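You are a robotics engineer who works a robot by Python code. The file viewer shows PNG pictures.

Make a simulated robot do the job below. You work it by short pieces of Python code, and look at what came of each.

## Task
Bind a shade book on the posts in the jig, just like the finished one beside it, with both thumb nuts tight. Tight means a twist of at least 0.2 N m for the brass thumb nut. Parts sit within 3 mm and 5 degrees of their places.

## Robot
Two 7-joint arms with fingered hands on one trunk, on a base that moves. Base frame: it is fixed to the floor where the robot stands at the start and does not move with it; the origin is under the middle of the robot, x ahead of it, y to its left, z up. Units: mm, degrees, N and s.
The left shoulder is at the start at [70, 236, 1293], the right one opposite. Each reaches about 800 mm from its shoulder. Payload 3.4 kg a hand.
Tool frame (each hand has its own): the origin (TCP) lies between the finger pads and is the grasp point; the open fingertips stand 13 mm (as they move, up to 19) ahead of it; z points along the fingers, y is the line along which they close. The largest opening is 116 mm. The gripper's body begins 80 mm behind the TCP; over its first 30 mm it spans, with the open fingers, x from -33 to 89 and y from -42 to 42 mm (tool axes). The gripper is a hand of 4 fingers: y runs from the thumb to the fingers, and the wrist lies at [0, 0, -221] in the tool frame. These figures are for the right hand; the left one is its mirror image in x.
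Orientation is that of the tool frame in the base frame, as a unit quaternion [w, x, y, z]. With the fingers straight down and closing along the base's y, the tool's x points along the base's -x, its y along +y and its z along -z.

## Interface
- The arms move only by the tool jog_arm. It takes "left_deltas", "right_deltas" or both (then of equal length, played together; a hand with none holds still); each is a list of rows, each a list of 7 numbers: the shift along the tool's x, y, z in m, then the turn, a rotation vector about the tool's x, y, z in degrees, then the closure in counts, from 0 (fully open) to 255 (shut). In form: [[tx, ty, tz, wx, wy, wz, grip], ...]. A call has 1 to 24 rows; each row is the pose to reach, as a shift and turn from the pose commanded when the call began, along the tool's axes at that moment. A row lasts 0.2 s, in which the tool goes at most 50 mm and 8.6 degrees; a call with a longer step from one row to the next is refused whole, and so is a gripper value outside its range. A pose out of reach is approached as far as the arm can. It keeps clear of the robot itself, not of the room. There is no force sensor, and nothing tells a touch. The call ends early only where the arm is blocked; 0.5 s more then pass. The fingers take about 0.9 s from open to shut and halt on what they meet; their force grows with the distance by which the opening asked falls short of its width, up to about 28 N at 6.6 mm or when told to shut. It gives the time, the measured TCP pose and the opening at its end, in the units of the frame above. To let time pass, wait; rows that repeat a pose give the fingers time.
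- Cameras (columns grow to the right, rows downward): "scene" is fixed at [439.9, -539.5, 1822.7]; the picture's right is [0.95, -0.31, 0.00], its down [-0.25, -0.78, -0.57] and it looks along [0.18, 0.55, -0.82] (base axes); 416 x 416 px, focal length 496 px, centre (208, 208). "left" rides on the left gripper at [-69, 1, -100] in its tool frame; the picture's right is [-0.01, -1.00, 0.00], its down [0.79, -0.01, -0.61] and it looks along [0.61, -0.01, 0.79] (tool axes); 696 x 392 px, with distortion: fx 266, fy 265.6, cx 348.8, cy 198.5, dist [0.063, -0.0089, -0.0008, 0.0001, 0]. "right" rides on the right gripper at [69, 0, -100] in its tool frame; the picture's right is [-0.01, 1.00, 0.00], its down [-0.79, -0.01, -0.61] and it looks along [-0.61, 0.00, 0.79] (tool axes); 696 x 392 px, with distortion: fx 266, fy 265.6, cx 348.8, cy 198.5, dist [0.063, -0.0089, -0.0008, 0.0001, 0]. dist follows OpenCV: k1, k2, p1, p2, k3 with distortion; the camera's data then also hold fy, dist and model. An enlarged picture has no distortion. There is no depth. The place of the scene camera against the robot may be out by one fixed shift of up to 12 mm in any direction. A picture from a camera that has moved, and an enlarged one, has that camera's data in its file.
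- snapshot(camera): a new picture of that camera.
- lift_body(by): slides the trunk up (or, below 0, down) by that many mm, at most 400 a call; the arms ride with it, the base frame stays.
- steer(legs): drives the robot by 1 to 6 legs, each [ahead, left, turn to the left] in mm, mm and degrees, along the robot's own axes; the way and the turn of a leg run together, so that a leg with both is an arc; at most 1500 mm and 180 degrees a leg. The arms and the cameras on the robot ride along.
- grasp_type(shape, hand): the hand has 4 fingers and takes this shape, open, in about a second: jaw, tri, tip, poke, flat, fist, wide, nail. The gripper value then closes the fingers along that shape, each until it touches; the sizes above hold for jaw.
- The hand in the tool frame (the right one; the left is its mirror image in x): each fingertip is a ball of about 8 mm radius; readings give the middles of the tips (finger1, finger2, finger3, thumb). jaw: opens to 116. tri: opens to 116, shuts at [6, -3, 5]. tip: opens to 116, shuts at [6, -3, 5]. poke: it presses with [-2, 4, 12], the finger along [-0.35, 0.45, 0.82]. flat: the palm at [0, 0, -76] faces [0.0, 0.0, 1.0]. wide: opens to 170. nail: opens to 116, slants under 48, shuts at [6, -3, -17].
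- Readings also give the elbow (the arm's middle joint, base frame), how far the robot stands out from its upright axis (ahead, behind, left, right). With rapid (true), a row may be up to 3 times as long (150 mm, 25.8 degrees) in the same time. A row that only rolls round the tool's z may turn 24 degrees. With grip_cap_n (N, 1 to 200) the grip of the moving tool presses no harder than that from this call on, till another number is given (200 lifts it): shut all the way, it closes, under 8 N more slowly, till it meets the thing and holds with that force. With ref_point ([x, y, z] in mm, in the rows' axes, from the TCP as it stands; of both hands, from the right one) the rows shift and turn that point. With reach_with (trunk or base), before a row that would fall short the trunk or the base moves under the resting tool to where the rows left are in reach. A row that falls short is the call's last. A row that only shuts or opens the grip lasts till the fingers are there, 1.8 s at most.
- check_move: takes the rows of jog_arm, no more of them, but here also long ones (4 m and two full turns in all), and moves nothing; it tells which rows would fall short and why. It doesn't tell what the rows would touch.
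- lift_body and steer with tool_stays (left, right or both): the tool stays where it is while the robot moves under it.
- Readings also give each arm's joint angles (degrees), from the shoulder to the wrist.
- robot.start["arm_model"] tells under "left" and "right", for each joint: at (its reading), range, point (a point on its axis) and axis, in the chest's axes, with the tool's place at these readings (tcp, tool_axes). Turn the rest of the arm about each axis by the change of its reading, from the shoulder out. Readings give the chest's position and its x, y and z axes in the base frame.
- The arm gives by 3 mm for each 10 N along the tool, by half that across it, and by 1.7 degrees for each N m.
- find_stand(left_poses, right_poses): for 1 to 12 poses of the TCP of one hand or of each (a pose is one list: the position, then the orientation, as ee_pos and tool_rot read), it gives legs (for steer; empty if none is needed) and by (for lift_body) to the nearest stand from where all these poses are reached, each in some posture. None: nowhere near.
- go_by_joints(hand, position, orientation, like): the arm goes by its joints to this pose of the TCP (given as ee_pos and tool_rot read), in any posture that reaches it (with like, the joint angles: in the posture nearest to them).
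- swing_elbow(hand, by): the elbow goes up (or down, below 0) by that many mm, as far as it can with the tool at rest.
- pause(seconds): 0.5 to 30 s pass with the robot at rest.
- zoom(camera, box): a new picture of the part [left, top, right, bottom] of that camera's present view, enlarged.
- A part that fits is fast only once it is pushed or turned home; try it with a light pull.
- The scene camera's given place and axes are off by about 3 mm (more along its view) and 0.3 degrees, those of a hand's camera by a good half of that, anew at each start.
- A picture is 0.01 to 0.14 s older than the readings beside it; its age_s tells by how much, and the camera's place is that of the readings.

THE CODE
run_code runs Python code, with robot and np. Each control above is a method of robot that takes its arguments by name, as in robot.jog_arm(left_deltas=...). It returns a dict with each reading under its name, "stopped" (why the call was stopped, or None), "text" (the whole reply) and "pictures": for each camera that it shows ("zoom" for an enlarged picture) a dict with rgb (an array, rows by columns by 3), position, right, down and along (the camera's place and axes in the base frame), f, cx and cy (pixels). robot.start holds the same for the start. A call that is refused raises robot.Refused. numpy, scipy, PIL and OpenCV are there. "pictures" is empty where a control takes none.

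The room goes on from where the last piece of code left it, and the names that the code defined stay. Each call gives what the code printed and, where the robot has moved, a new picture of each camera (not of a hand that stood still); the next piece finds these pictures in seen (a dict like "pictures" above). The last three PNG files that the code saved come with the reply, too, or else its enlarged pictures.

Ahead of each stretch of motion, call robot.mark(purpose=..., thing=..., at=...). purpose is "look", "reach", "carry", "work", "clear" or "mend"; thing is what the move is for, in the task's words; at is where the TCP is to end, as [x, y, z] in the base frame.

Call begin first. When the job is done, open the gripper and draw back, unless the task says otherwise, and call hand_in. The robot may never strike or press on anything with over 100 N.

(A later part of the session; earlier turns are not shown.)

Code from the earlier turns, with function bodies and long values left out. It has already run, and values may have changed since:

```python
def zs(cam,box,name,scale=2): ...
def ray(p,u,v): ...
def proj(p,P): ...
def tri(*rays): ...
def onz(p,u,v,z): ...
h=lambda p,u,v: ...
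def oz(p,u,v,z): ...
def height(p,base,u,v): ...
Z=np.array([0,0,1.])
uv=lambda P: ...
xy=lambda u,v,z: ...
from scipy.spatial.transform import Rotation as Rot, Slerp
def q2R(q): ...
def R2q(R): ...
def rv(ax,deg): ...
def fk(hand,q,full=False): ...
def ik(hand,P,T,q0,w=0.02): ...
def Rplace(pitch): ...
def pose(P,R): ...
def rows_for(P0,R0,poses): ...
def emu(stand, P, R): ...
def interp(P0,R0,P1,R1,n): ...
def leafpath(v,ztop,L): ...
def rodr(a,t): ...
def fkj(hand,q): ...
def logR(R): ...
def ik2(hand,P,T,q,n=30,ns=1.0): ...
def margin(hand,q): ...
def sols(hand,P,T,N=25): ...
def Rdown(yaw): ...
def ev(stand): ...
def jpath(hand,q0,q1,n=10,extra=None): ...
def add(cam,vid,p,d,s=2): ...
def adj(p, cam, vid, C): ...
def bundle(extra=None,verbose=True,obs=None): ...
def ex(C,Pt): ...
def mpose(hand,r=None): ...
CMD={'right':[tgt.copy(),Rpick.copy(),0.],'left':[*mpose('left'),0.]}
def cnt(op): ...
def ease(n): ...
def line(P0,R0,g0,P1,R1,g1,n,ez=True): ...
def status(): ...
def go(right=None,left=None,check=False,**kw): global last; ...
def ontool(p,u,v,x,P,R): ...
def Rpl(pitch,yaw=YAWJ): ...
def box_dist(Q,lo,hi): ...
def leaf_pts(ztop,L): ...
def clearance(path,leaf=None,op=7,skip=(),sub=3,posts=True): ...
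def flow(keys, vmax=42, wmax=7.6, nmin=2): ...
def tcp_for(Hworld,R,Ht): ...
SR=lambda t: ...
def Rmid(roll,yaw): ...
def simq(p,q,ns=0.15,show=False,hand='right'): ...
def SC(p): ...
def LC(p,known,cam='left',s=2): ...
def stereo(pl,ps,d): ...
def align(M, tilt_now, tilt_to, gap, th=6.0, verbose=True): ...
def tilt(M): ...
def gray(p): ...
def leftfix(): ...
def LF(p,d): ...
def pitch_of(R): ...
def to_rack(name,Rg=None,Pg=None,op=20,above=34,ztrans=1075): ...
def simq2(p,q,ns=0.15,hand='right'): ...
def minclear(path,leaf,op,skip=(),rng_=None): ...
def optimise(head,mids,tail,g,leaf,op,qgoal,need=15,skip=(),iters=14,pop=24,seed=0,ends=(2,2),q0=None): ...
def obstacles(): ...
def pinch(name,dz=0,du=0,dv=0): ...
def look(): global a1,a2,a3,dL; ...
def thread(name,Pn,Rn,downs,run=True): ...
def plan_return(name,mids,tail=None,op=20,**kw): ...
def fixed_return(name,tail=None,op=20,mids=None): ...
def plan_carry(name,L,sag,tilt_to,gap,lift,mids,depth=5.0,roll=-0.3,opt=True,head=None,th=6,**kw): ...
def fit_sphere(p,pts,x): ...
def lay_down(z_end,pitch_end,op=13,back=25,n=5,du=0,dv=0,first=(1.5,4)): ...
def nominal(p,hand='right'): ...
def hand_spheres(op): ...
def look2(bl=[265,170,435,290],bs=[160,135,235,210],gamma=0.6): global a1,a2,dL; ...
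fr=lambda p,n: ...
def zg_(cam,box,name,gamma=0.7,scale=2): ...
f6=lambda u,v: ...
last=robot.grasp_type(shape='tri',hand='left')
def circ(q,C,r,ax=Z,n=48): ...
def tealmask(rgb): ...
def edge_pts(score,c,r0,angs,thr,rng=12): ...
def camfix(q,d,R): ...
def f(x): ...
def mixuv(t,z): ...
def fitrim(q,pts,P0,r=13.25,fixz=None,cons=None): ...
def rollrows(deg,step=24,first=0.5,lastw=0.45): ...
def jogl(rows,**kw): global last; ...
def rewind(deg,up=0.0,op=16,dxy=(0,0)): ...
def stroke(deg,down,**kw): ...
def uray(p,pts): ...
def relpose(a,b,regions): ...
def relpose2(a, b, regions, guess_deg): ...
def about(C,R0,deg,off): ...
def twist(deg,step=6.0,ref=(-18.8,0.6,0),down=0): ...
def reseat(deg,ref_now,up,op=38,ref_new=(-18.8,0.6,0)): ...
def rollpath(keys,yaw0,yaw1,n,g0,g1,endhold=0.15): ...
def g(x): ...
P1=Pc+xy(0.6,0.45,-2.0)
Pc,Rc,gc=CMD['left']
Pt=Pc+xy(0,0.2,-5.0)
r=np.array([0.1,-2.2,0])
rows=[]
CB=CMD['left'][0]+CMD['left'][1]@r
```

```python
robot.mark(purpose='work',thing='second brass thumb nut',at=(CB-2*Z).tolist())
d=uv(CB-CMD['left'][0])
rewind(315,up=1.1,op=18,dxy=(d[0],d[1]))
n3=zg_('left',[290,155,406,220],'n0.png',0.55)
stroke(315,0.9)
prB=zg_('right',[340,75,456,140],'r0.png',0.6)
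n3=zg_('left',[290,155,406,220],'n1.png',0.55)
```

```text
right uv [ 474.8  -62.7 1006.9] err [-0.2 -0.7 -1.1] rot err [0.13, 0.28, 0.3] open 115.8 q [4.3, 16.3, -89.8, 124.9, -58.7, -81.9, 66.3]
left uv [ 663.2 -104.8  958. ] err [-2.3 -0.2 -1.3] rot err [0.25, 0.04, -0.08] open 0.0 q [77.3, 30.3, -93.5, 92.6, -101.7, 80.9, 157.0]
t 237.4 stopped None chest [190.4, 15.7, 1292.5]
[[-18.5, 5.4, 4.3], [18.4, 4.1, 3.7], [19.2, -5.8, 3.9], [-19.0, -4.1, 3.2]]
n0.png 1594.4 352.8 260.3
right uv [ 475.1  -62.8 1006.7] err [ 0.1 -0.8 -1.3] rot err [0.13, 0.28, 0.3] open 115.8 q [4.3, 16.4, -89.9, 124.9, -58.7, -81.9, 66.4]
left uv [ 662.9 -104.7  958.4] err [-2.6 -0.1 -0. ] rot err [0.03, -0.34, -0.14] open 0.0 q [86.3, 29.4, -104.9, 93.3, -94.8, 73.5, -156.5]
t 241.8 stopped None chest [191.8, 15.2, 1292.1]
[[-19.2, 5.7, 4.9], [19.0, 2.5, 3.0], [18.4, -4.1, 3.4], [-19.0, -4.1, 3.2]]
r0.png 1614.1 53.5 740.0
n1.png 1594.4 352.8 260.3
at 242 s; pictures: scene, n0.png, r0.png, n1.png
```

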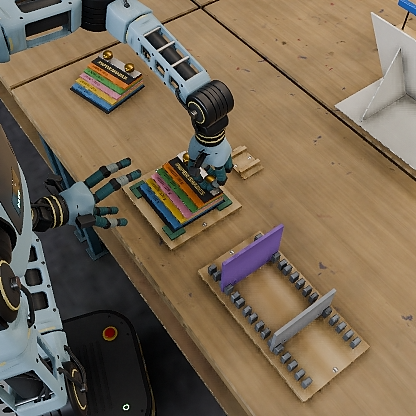

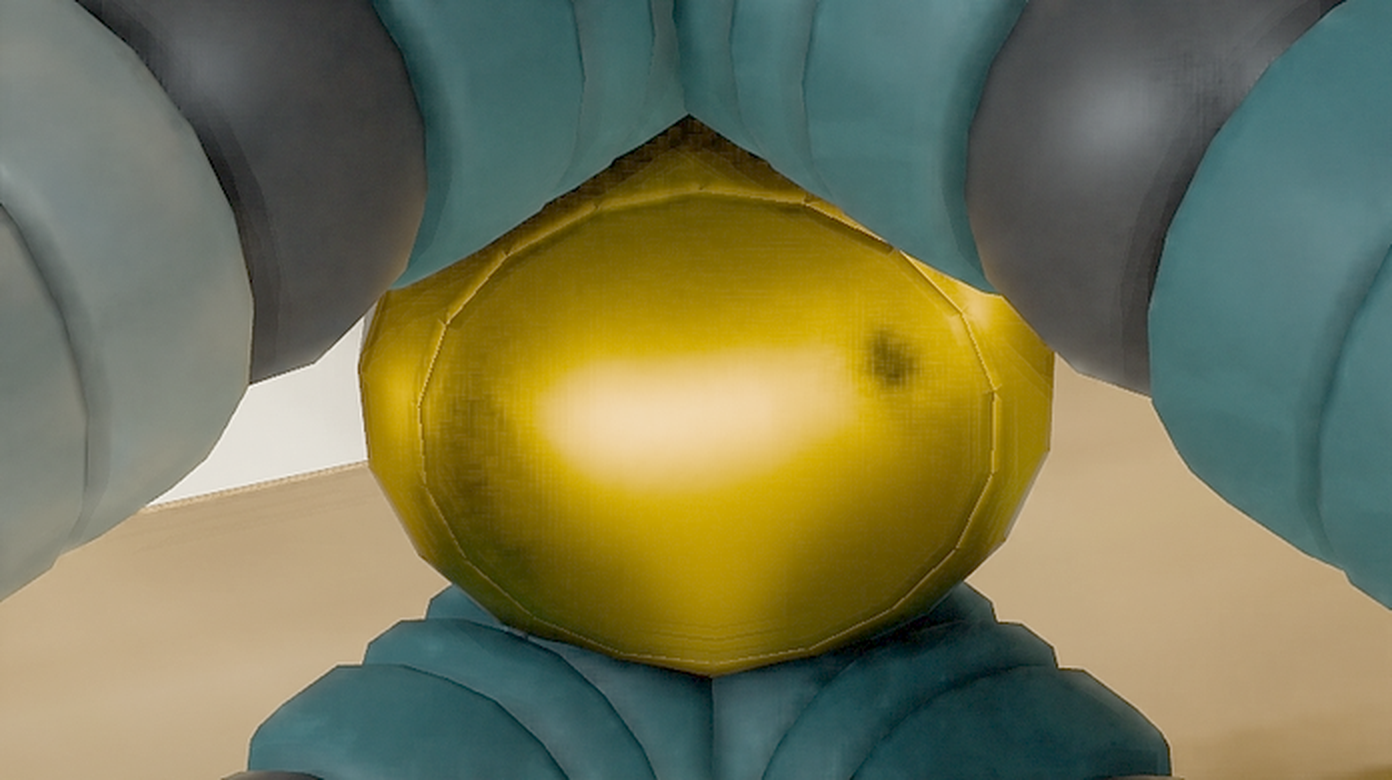

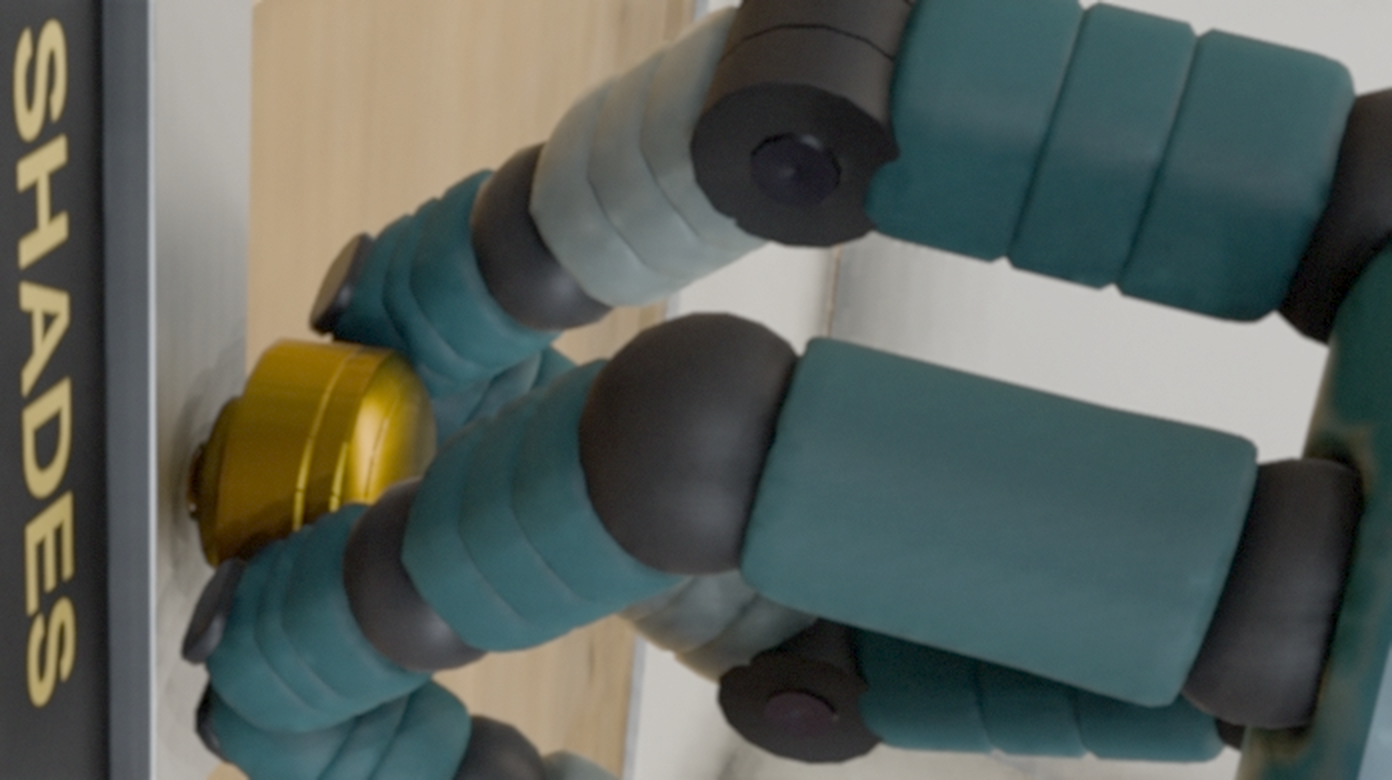

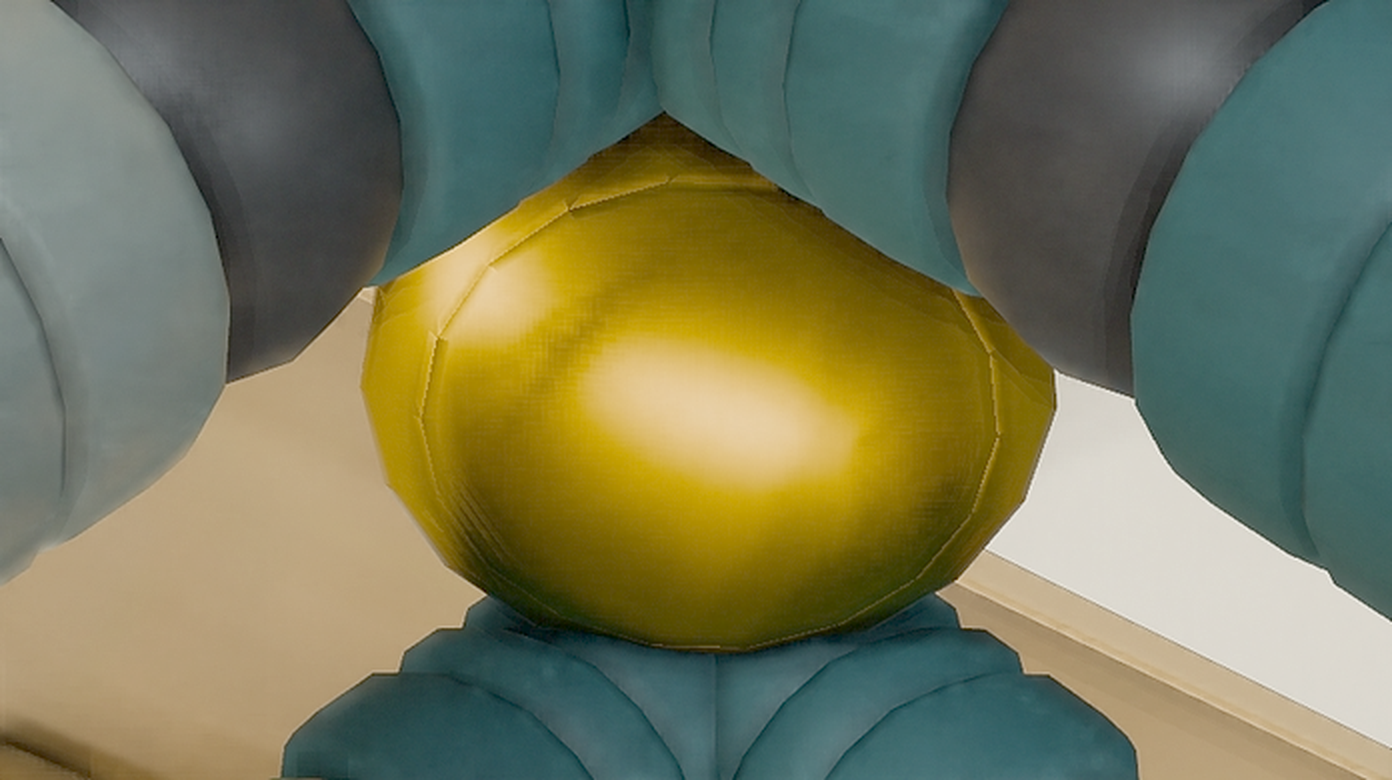

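```python
robot.mark(purpose='work',thing='second brass thumb nut',at=(CMD['left'][0]-Z).tolist())
rewind(315,up=0.3,op=18)
n3=zg_('left',[290,155,406,220],'n0.png',0.55)
stroke(315,0.9)
prB=zg_('right',[340,75,456,140],'r0.png',0.6)
n3=zg_('left',[290,155,406,220],'n1.png',0.55)
```

```text
right uv [ 474.3  -62.7 1006.9] err [-0.7 -0.7 -1.1] rot err [0.13, 0.28, 0.3] open 115.8 q [4.4, 16.4, -89.8, 124.8, -58.6, -81.8, 66.4]
left uv [ 664.3 -104.6  960.1] err [-1.2 -0.   1.4] rot err [0.11, -0.03, -0.19] open 0.3 q [77.9, 30.4, -94.2, 92.5, -101.1, 80.3, 156.8]
t 248.3 stopped None chest [190.1, 14.1, 1292.6]
[[-19.2, 5.7, 4.9], [18.4, 5.3, 3.4], [19.4, -4.3, 3.4], [-18.9, -4.2, 2.9]]
n0.png 1594.4 352.8 260.3
right uv [ 474.5  -63.  1006.9] err [-0.5 -1.  -1.1] rot err [0.13, 0.28, 0.3] open 115.8 q [4.3, 16.5, -89.8, 124.4, -58.8, -81.6, 66.9]
left uv [ 664.1 -105.   959. ] err [-1.4 -0.3  1.2] rot err [-0.1, -0.13, 0.01] open 0.1 q [84.9, 29.6, -103.7, 92.8, -95.7, 74.0, -156.9]
t 252.0 stopped None chest [190.5, 14.2, 1295.3]
[[-19.2, 5.7, 4.9], [18.4, 5.3, 3.4], [19.4, -4.3, 3.4], [-18.9, -4.2, 2.9]]
r0.png 1614.1 53.5 740.0
n1.png 1594.4 352.8 260.3
at 252 s; pictures: scene, n0.png, r0.png, n1.png
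```

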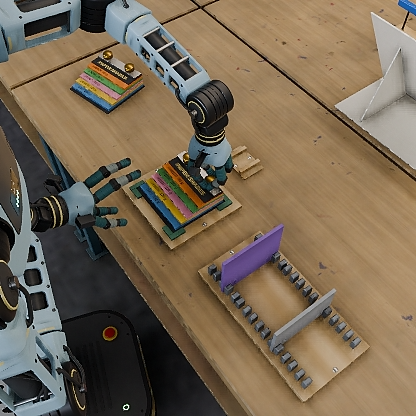

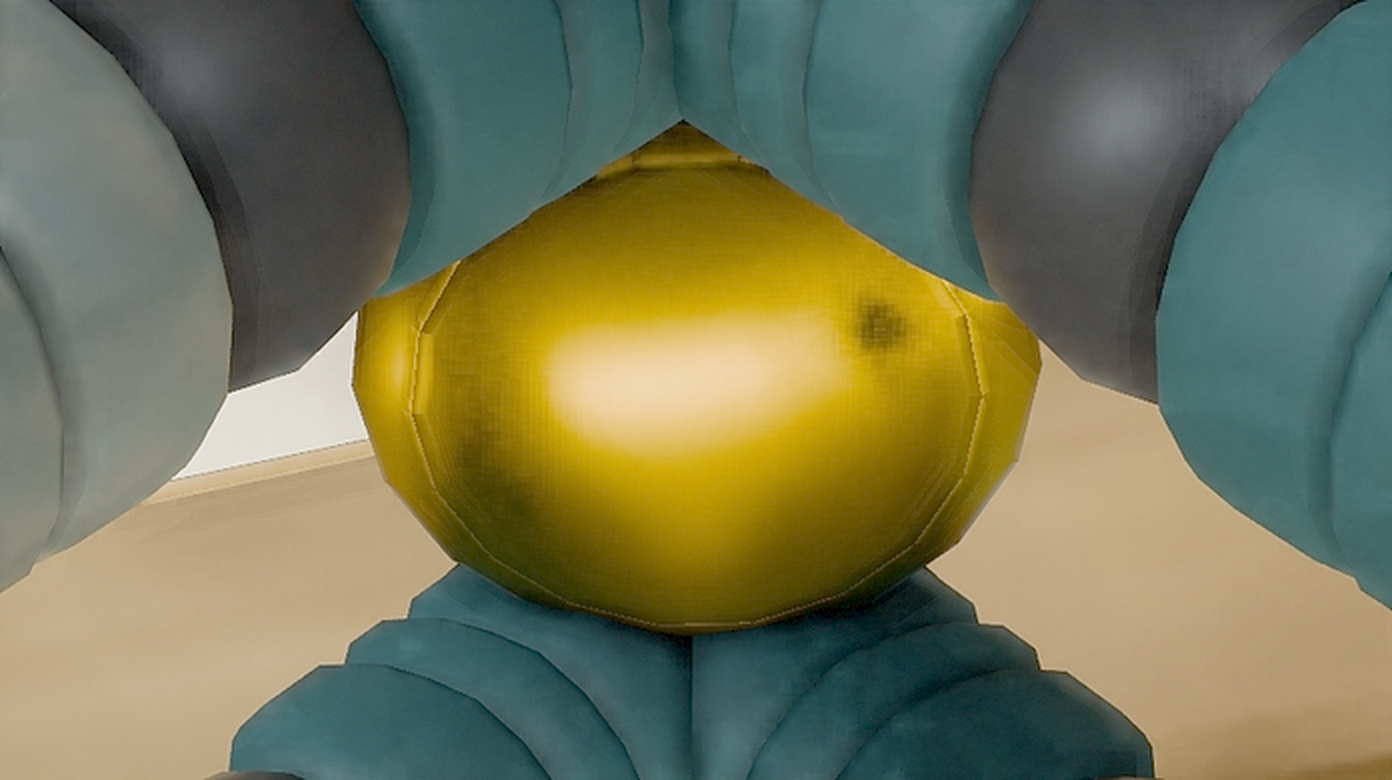

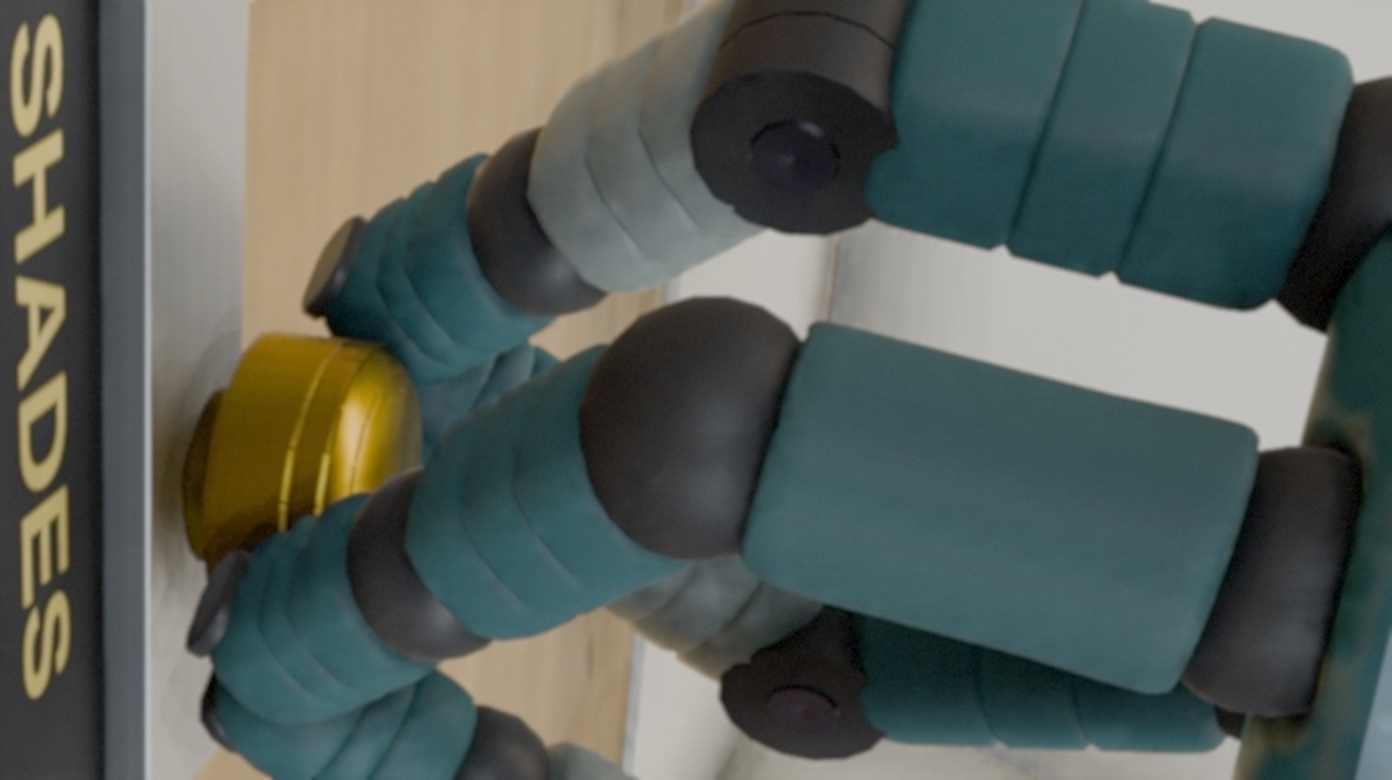

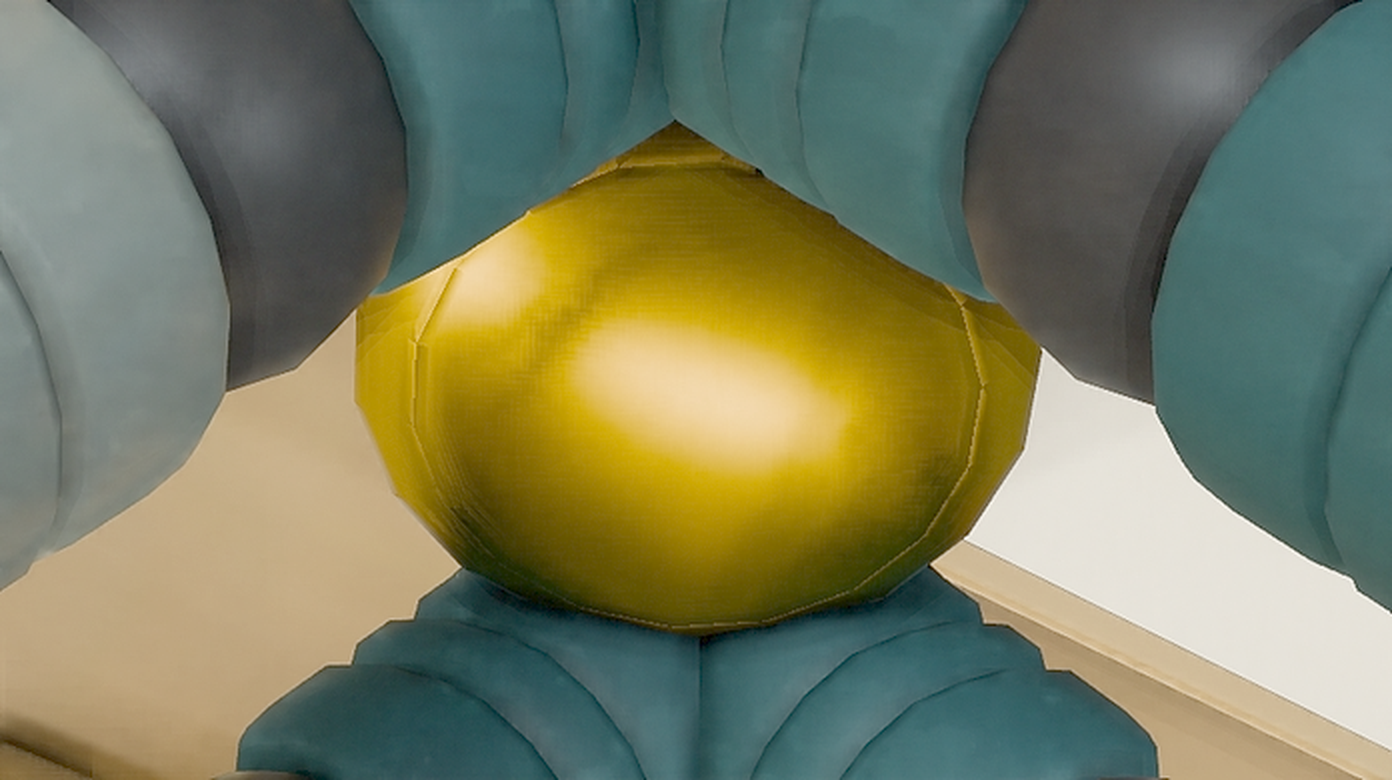

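```python
robot.mark(purpose='work',thing='second brass thumb nut',at=(CMD['left'][0]-Z).tolist())
rewind(315,up=0.0,op=18)
n3=zg_('left',[290,155,406,220],'n0.png',0.55)
stroke(315,0.9)
prB=zg_('right',[340,75,456,140],'r0.png',0.6)
n3=zg_('left',[290,155,406,220],'n1.png',0.55)
```

```text
right uv [ 475.   -63.  1006.7] err [ 0.  -1.  -1.3] rot err [0.13, 0.28, 0.3] open 115.8 q [4.3, 16.4, -89.8, 124.9, -58.7, -81.9, 66.3]
left uv [ 663.9 -104.9  958.1] err [-1.6 -0.3  0.3] rot err [0.22, -0.07, -0.31] open 0.0 q [77.1, 30.7, -93.5, 93.0, -101.9, 80.7, 156.9]
t 257.7 stopped None chest [191.3, 15.2, 1292.6]
[[-19.6, 4.3, 4.1], [18.8, 3.7, 2.7], [18.9, -2.5, 2.8], [-19.0, -1.2, 3.2]]
n0.png 1594.4 352.8 260.3
right uv [ 475.1  -62.7 1007.8] err [ 0.1 -0.7 -0.2] rot err [0.13, 0.28, 0.3] open 115.8 q [4.4, 16.3, -89.8, 125.1, -58.6, -82.0, 66.0]
left uv [ 663.8 -104.3  956.4] err [-1.7  0.4 -0.5] rot err [-0.23, -0.02, -0.14] open 0.0 q [85.7, 29.6, -104.2, 92.9, -94.8, 73.8, -157.0]
t 261.4 stopped None chest [189.8, 16.2, 1290.8]
[[-19.6, 4.3, 4.1], [19.2, 3.5, 3.4], [18.9, -2.5, 2.8], [-19.1, -1.2, 1.5]]
r0.png 1614.1 53.5 740.0
n1.png 1594.4 352.8 260.3
at 261 s; pictures: scene, n0.png, r0.png, n1.png
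```

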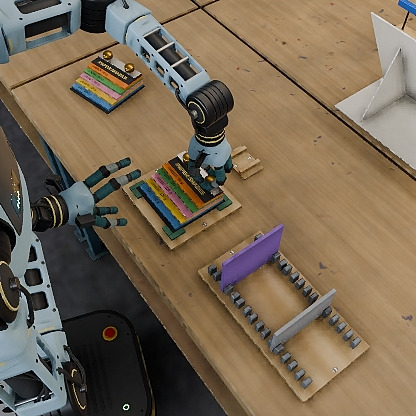

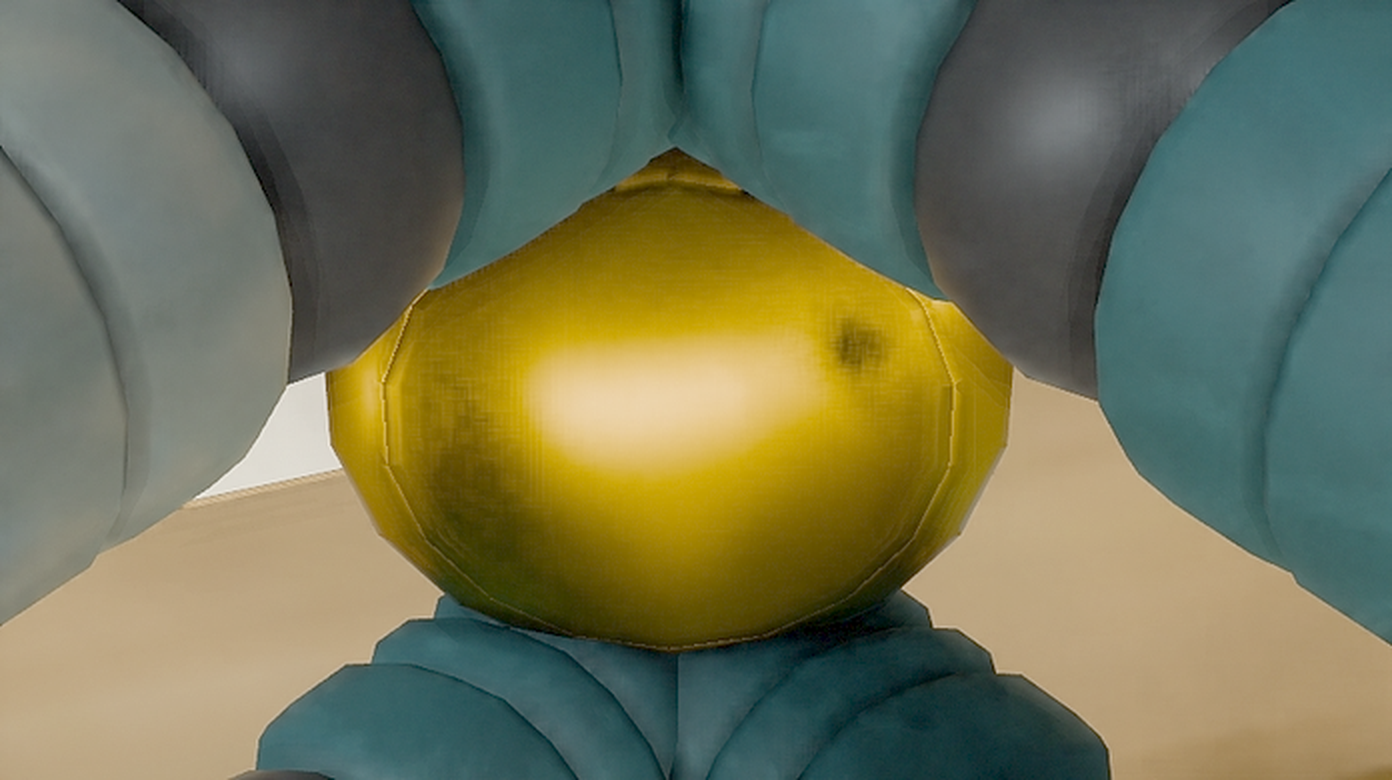

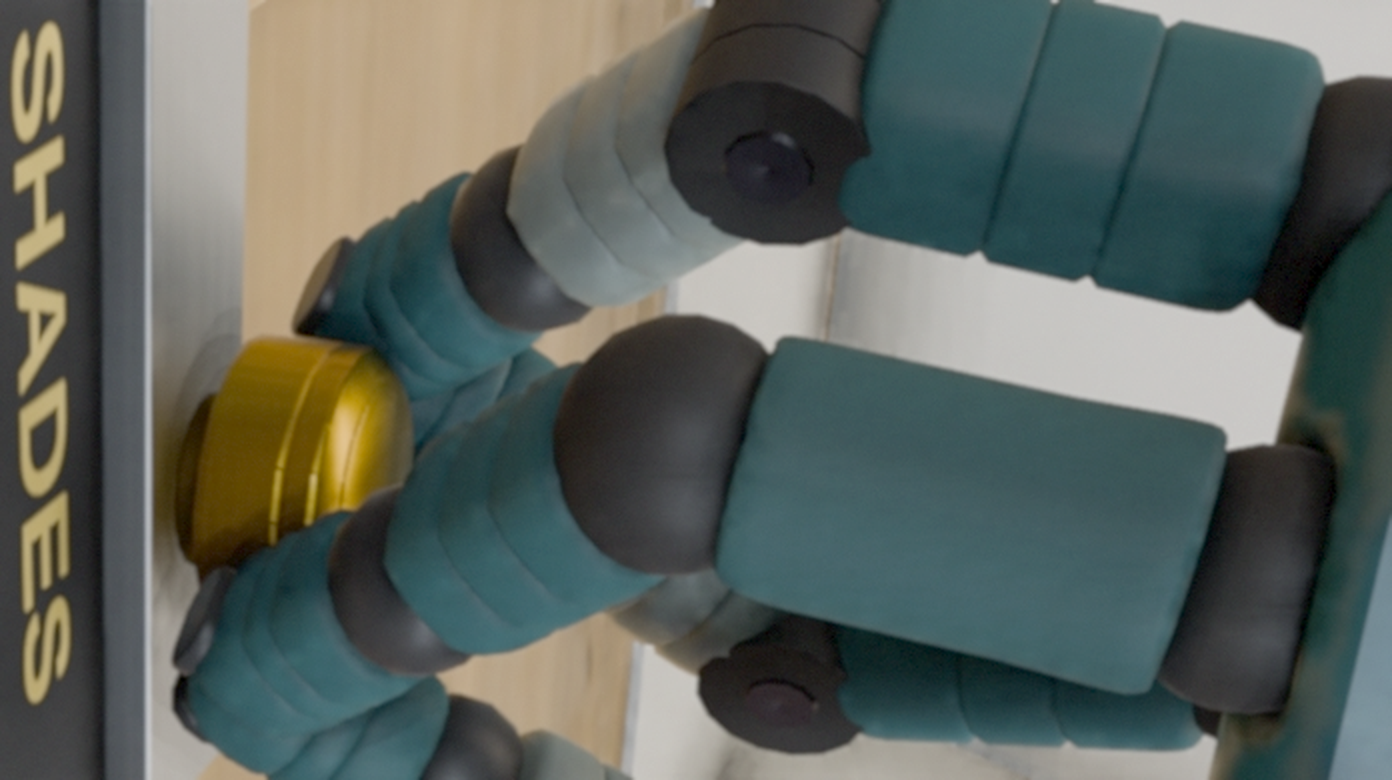

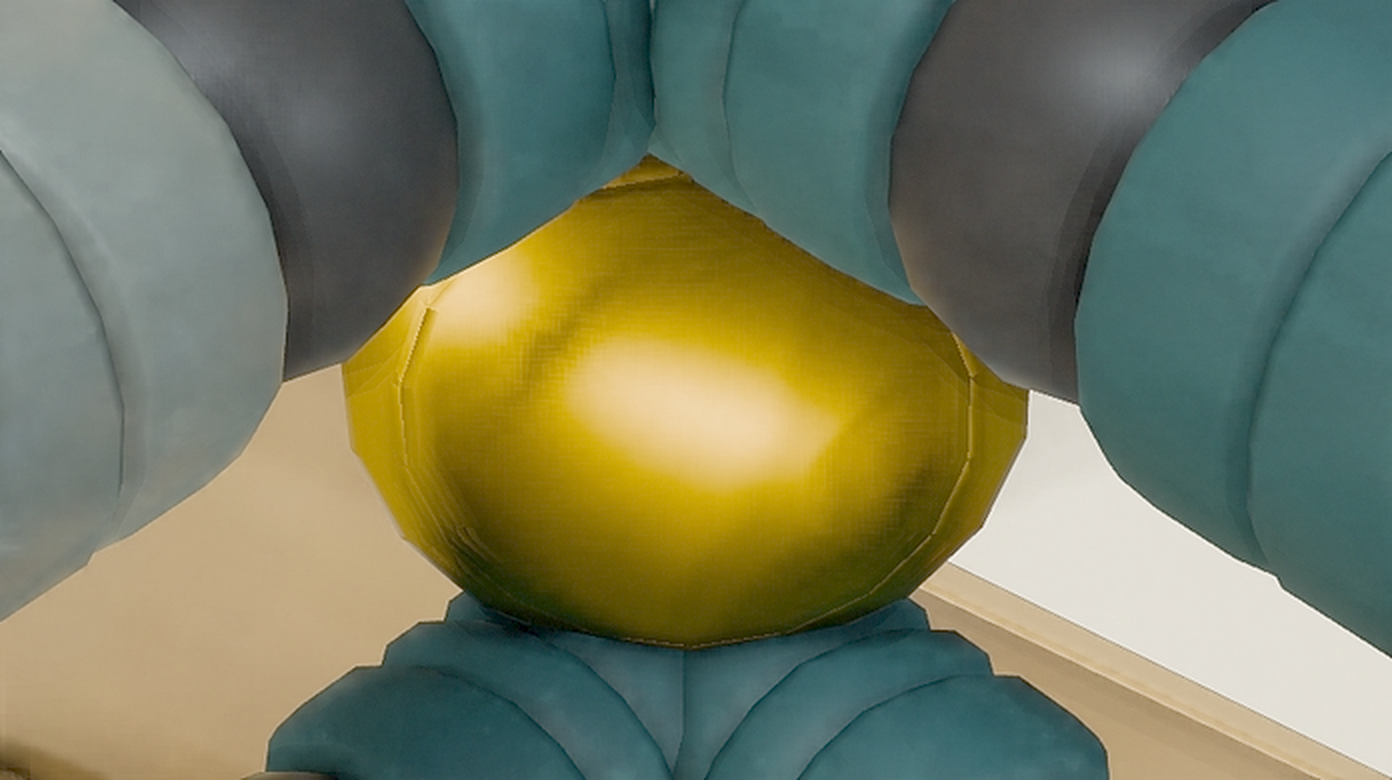

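```python
robot.mark(purpose='work',thing='second brass thumb nut',at=CMD['left'][0].tolist())
rewind(315,up=0.2,op=18)
n3=zg_('left',[290,155,406,220],'n0.png',0.55)
stroke(191,0.5,step=22)
prB=zg_('right',[340,75,456,140],'r0.png',0.6)
n3=zg_('left',[290,155,406,220],'n1.png',0.55)
```

```text
right uv [ 475.8  -63.4 1007.8] err [ 0.8 -1.4 -0.2] rot err [0.13, 0.28, 0.3] open 115.8 q [4.3, 16.5, -89.8, 124.6, -58.7, -81.7, 66.7]
left uv [ 664.2 -106.5  958.3] err [-1.3 -1.9  1.2] rot err [0.11, -0.03, -0.19] open 0.0 q [77.6, 30.4, -94.4, 92.4, -101.5, 80.0, 156.8]
t 266.9 stopped None chest [191.3, 14.2, 1295.9]
[[-18.7, 4.5, 4.4], [19.0, 4.9, 3.6], [18.6, -5.5, 3.9], [-18.4, -5.5, 3.7]]
n0.png 1594.4 352.8 260.3
right uv [ 476.   -63.1 1007.8] err [ 1.  -1.1 -0.2] rot err [0.13, 0.28, 0.3] open 115.8 q [4.3, 16.3, -89.8, 125.1, -58.6, -82.0, 66.1]
left uv [ 664.  -106.   957.9] err [-1.5 -1.4  1.3] rot err [-0.06, 0.15, -0.08] open 0.0 q [84.4, 29.8, -102.5, 92.9, -95.8, 75.0, -33.3]
t 269.5 stopped None chest [191.7, 14.8, 1291.8]
[[-18.7, 4.5, 4.4], [19.0, 4.9, 3.6], [18.6, -5.5, 3.9], [-19.2, -5.1, 3.5]]
r0.png 1614.1 53.5 740.0
n1.png 1594.4 352.8 260.3
at 270 s; pictures: scene, left, n0.png, r0.png, n1.png
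```

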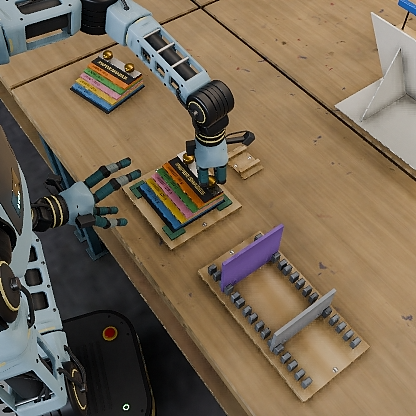

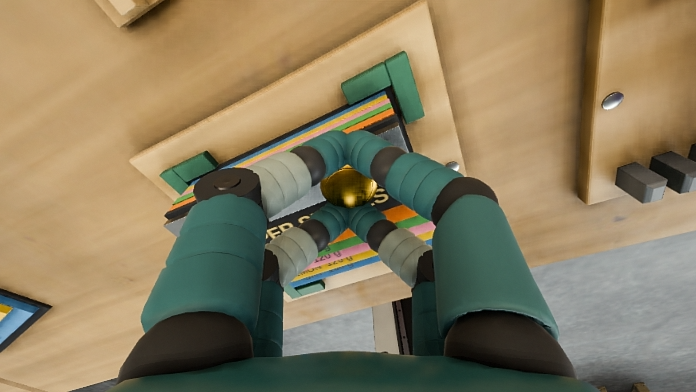

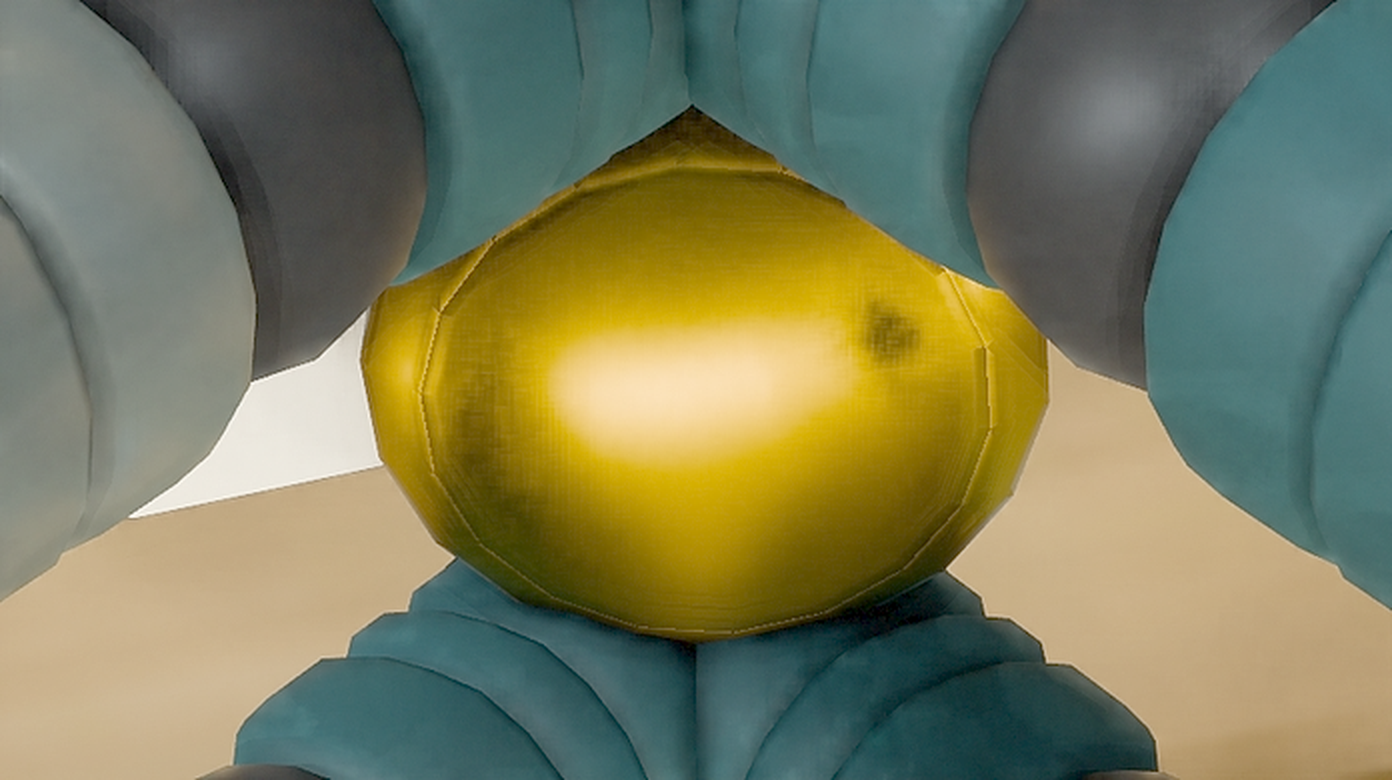

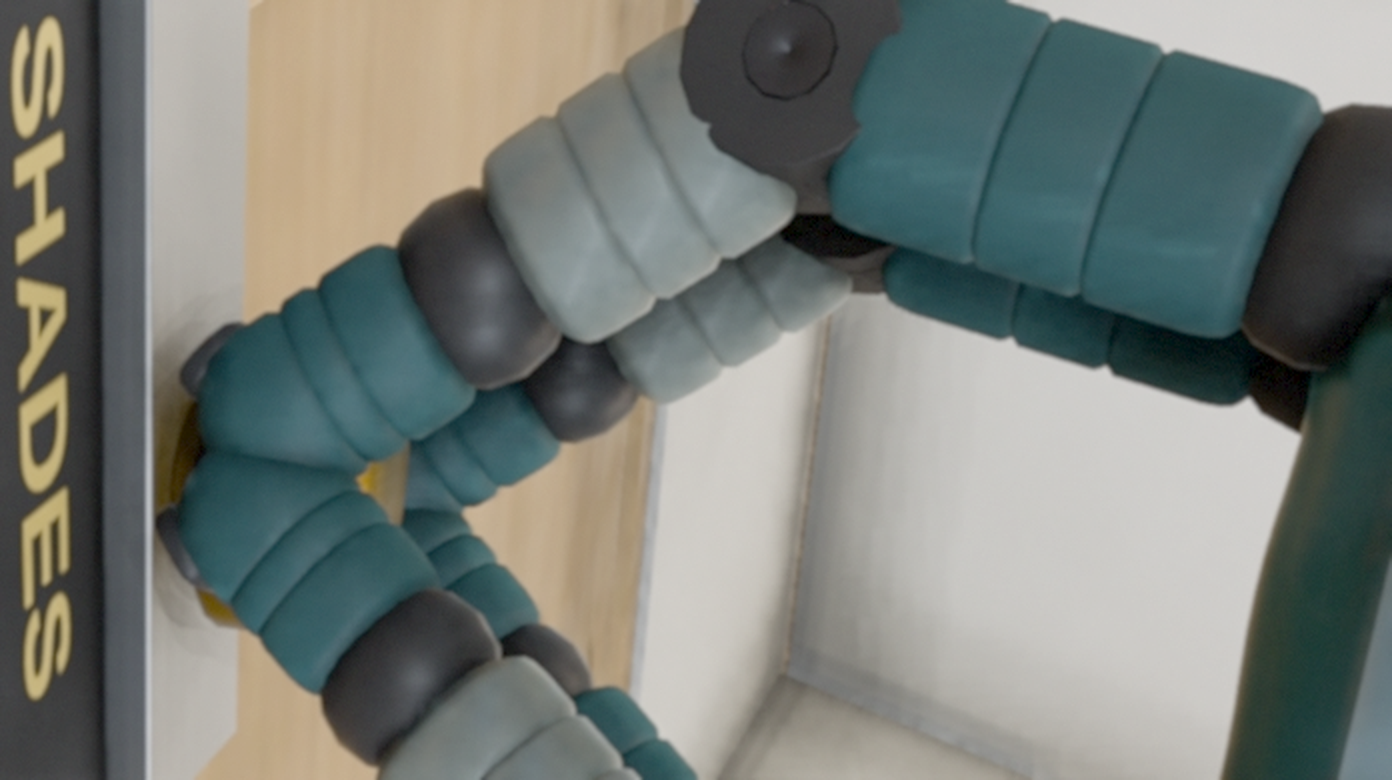

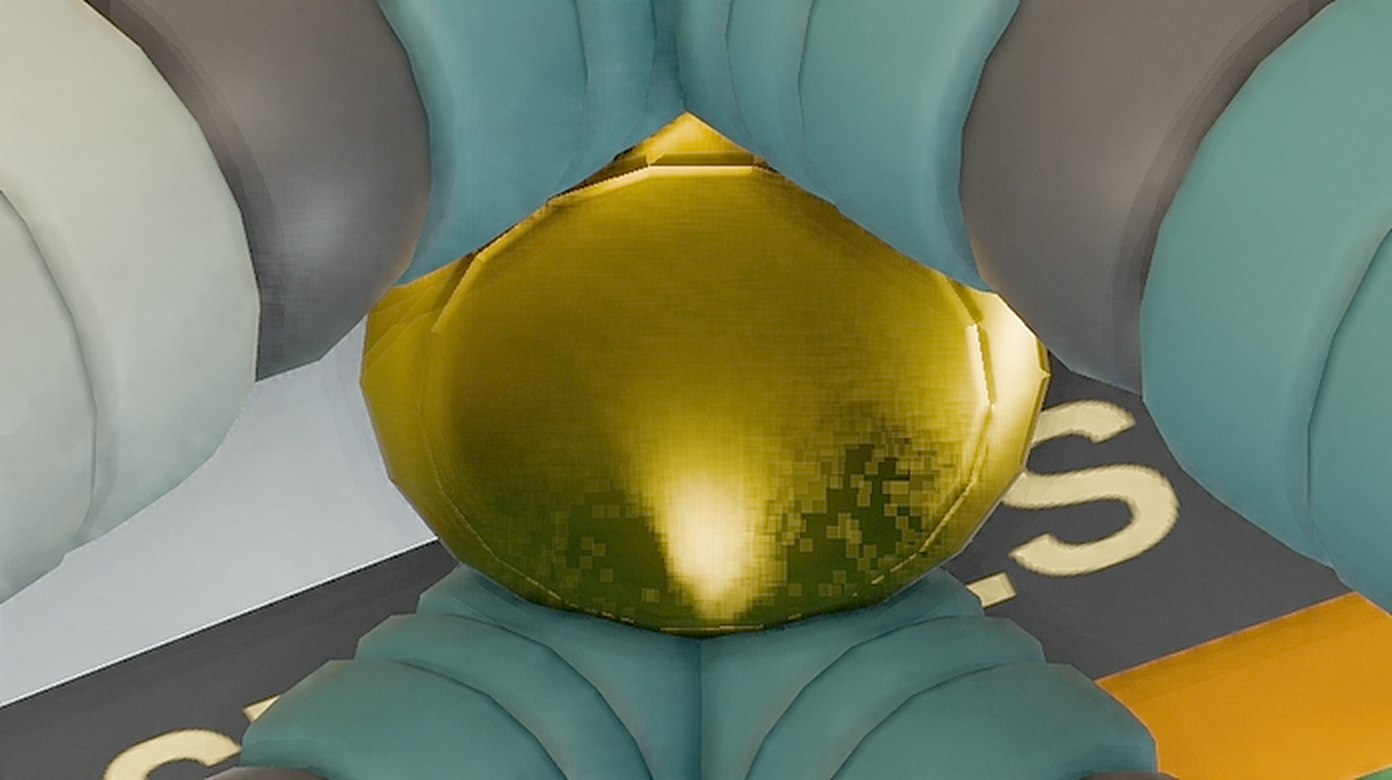

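```python
Pc,Rc,gc=CMD['left']
Pt=Pc+Rc@np.array([19.1,0,1.3])
robot.mark(purpose='work',thing='second brass thumb nut',at=Pt.tolist())
go(left=[(Pc,Rc,cnt(30))]+line(Pc,Rc,cnt(38),Pt,Rc,cnt(42),3))
print(last['left_fingertips'])
n3=zg_('left',[268,100,448,201],'n1.png',0.7)
prB=zg_('right',[340,75,456,140],'r0.png',0.6)
```

```text
right uv [ 475.9  -63.1 1007.7] err [ 0.9 -1.1 -0.3] rot err [0.13, 0.28, 0.3] open 115.8 q [4.3, 16.3, -89.8, 125.1, -58.6, -82.0, 66.1]
left uv [647.9 -94.7 955.6] err [-0.4  1.6  0.3] rot err [-0.06, 0.15, 0.03] open 41.3 q [84.4, 32.2, -103.1, 98.0, -97.2, 74.8, -30.3]
t 271.6 stopped None chest [191.4, 14.7, 1291.8]
[[-19.0, 29.9, 3.1], [19.5, 29.1, 4.1], [19.1, -28.9, 4.6], [-19.5, -29.6, 5.4]]
n1.png 1033.1 312.9 379.6
r0.png 1614.1 53.5 740.0
at 272 s; pictures: scene, left, n1.png, r0.png
```

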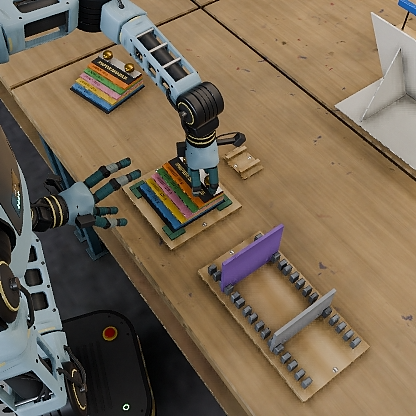

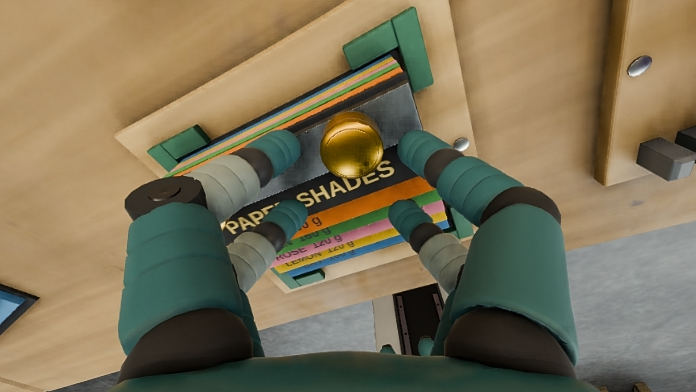

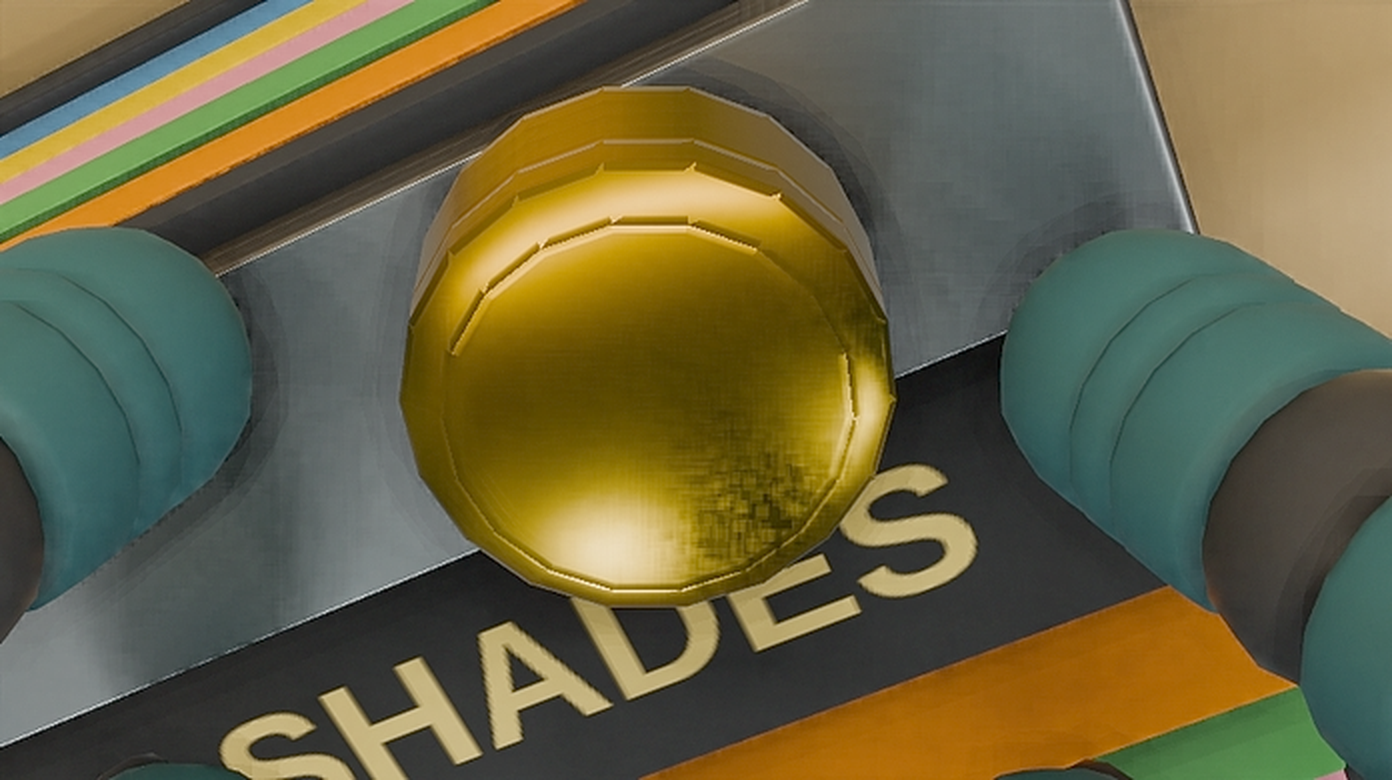

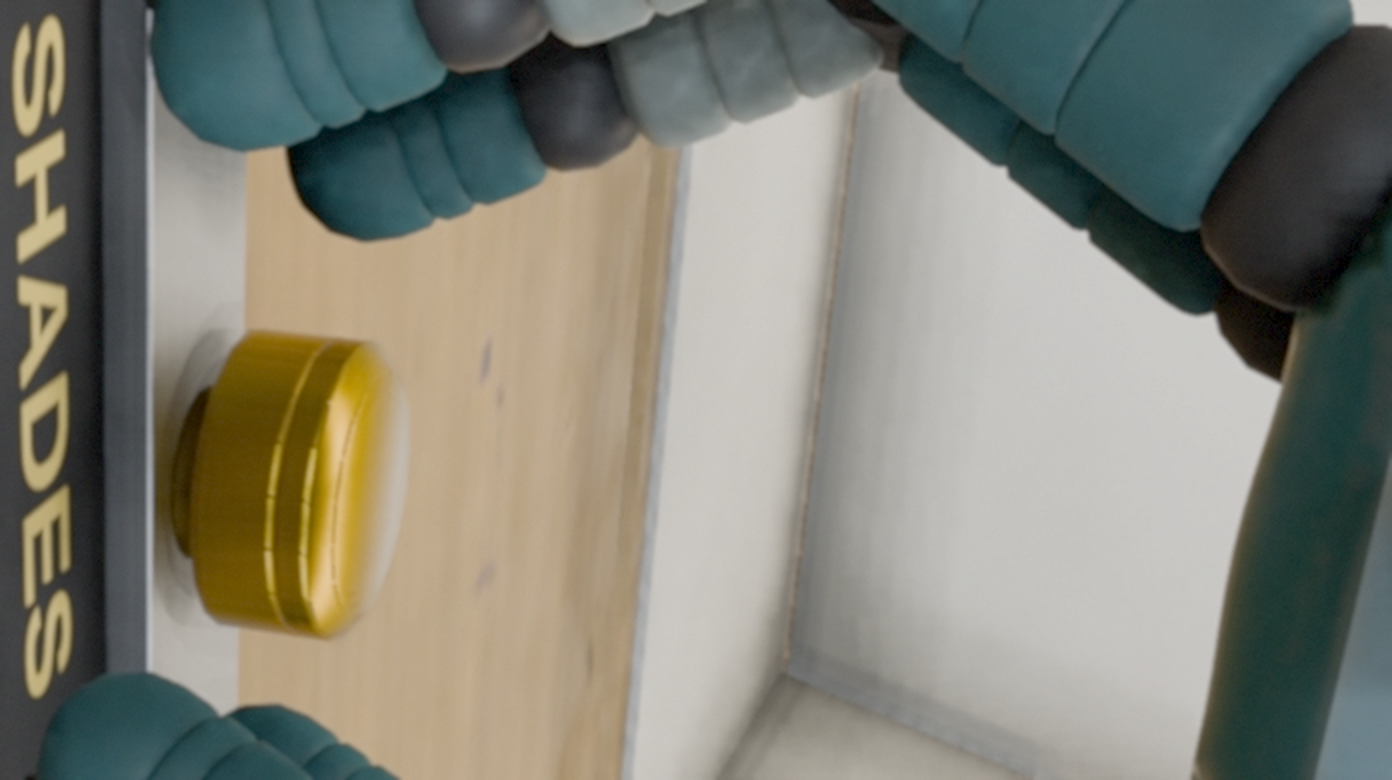

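```python
robot.mark(purpose='work',thing='second brass thumb nut',at=CMD['left'][0].tolist())
jogl([[0,-0.0015,0.0002,0,0,0,cnt(32)],[0,-0.0019,0.0005,0,0,0,255],[0,-0.0019,0.001,0,0,0,255],[0,-0.0019,0.0014,0,0,0,255]])
n3=zg_('left',[268,100,448,201],'n0.png',0.7)
twist(40,step=5,ref=(-18.8,0.7,0),down=0.4)
n3=zg_('left',[268,100,448,201],'n1.png',0.7)
prB=zg_('right',[340,75,456,140],'r0.png',0.6)
```

```text
right uv [ 475.8  -63.3 1007.8] err [ 0.8 -1.3 -0.2] rot err [0.13, 0.28, 0.3] open 115.8 q [4.3, 16.3, -89.8, 125.1, -58.6, -82.0, 66.1]
left uv [646.  -98.  955.2] err [-1.5 -0.   1.3] rot err [-0.17, 0.19, -0.08] open 13.0 q [84.3, 31.8, -103.1, 97.7, -97.2, 74.7, -30.2]
t 273.6 stopped None chest [191.4, 14.4, 1291.8]
[[-18.8, 22.7, 5.2], [18.7, 7.1, 4.8], [19.9, -6.1, 4.8], [-19.6, -20.0, 4.7]]
n0.png 1033.1 312.9 379.6
right uv [ 475.9  -63.4 1007.7] err [ 0.9 -1.4 -0.3] rot err [0.13, 0.28, 0.3] open 115.8 q [4.4, 16.3, -89.8, 125.1, -58.6, -82.0, 66.1]
left uv [655.1 -88.2 953.6] err [-1.4  0.5  0.1] rot err [0.08, -0.08, -0.2] open 13.8 q [84.8, 33.0, -104.0, 97.3, -96.9, 74.0, -71.8]
t 276.1 stopped None chest [191.4, 14.5, 1291.7]
[[-18.9, 19.2, 4.4], [19.4, 5.3, 3.8], [19.0, -2.6, 4.2], [-17.9, -16.4, 3.9]]
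n1.png 1033.1 312.9 379.6
r0.png 1614.1 53.5 740.0
at 276 s; pictures: scene, left, n0.png, n1.png, r0.png
```

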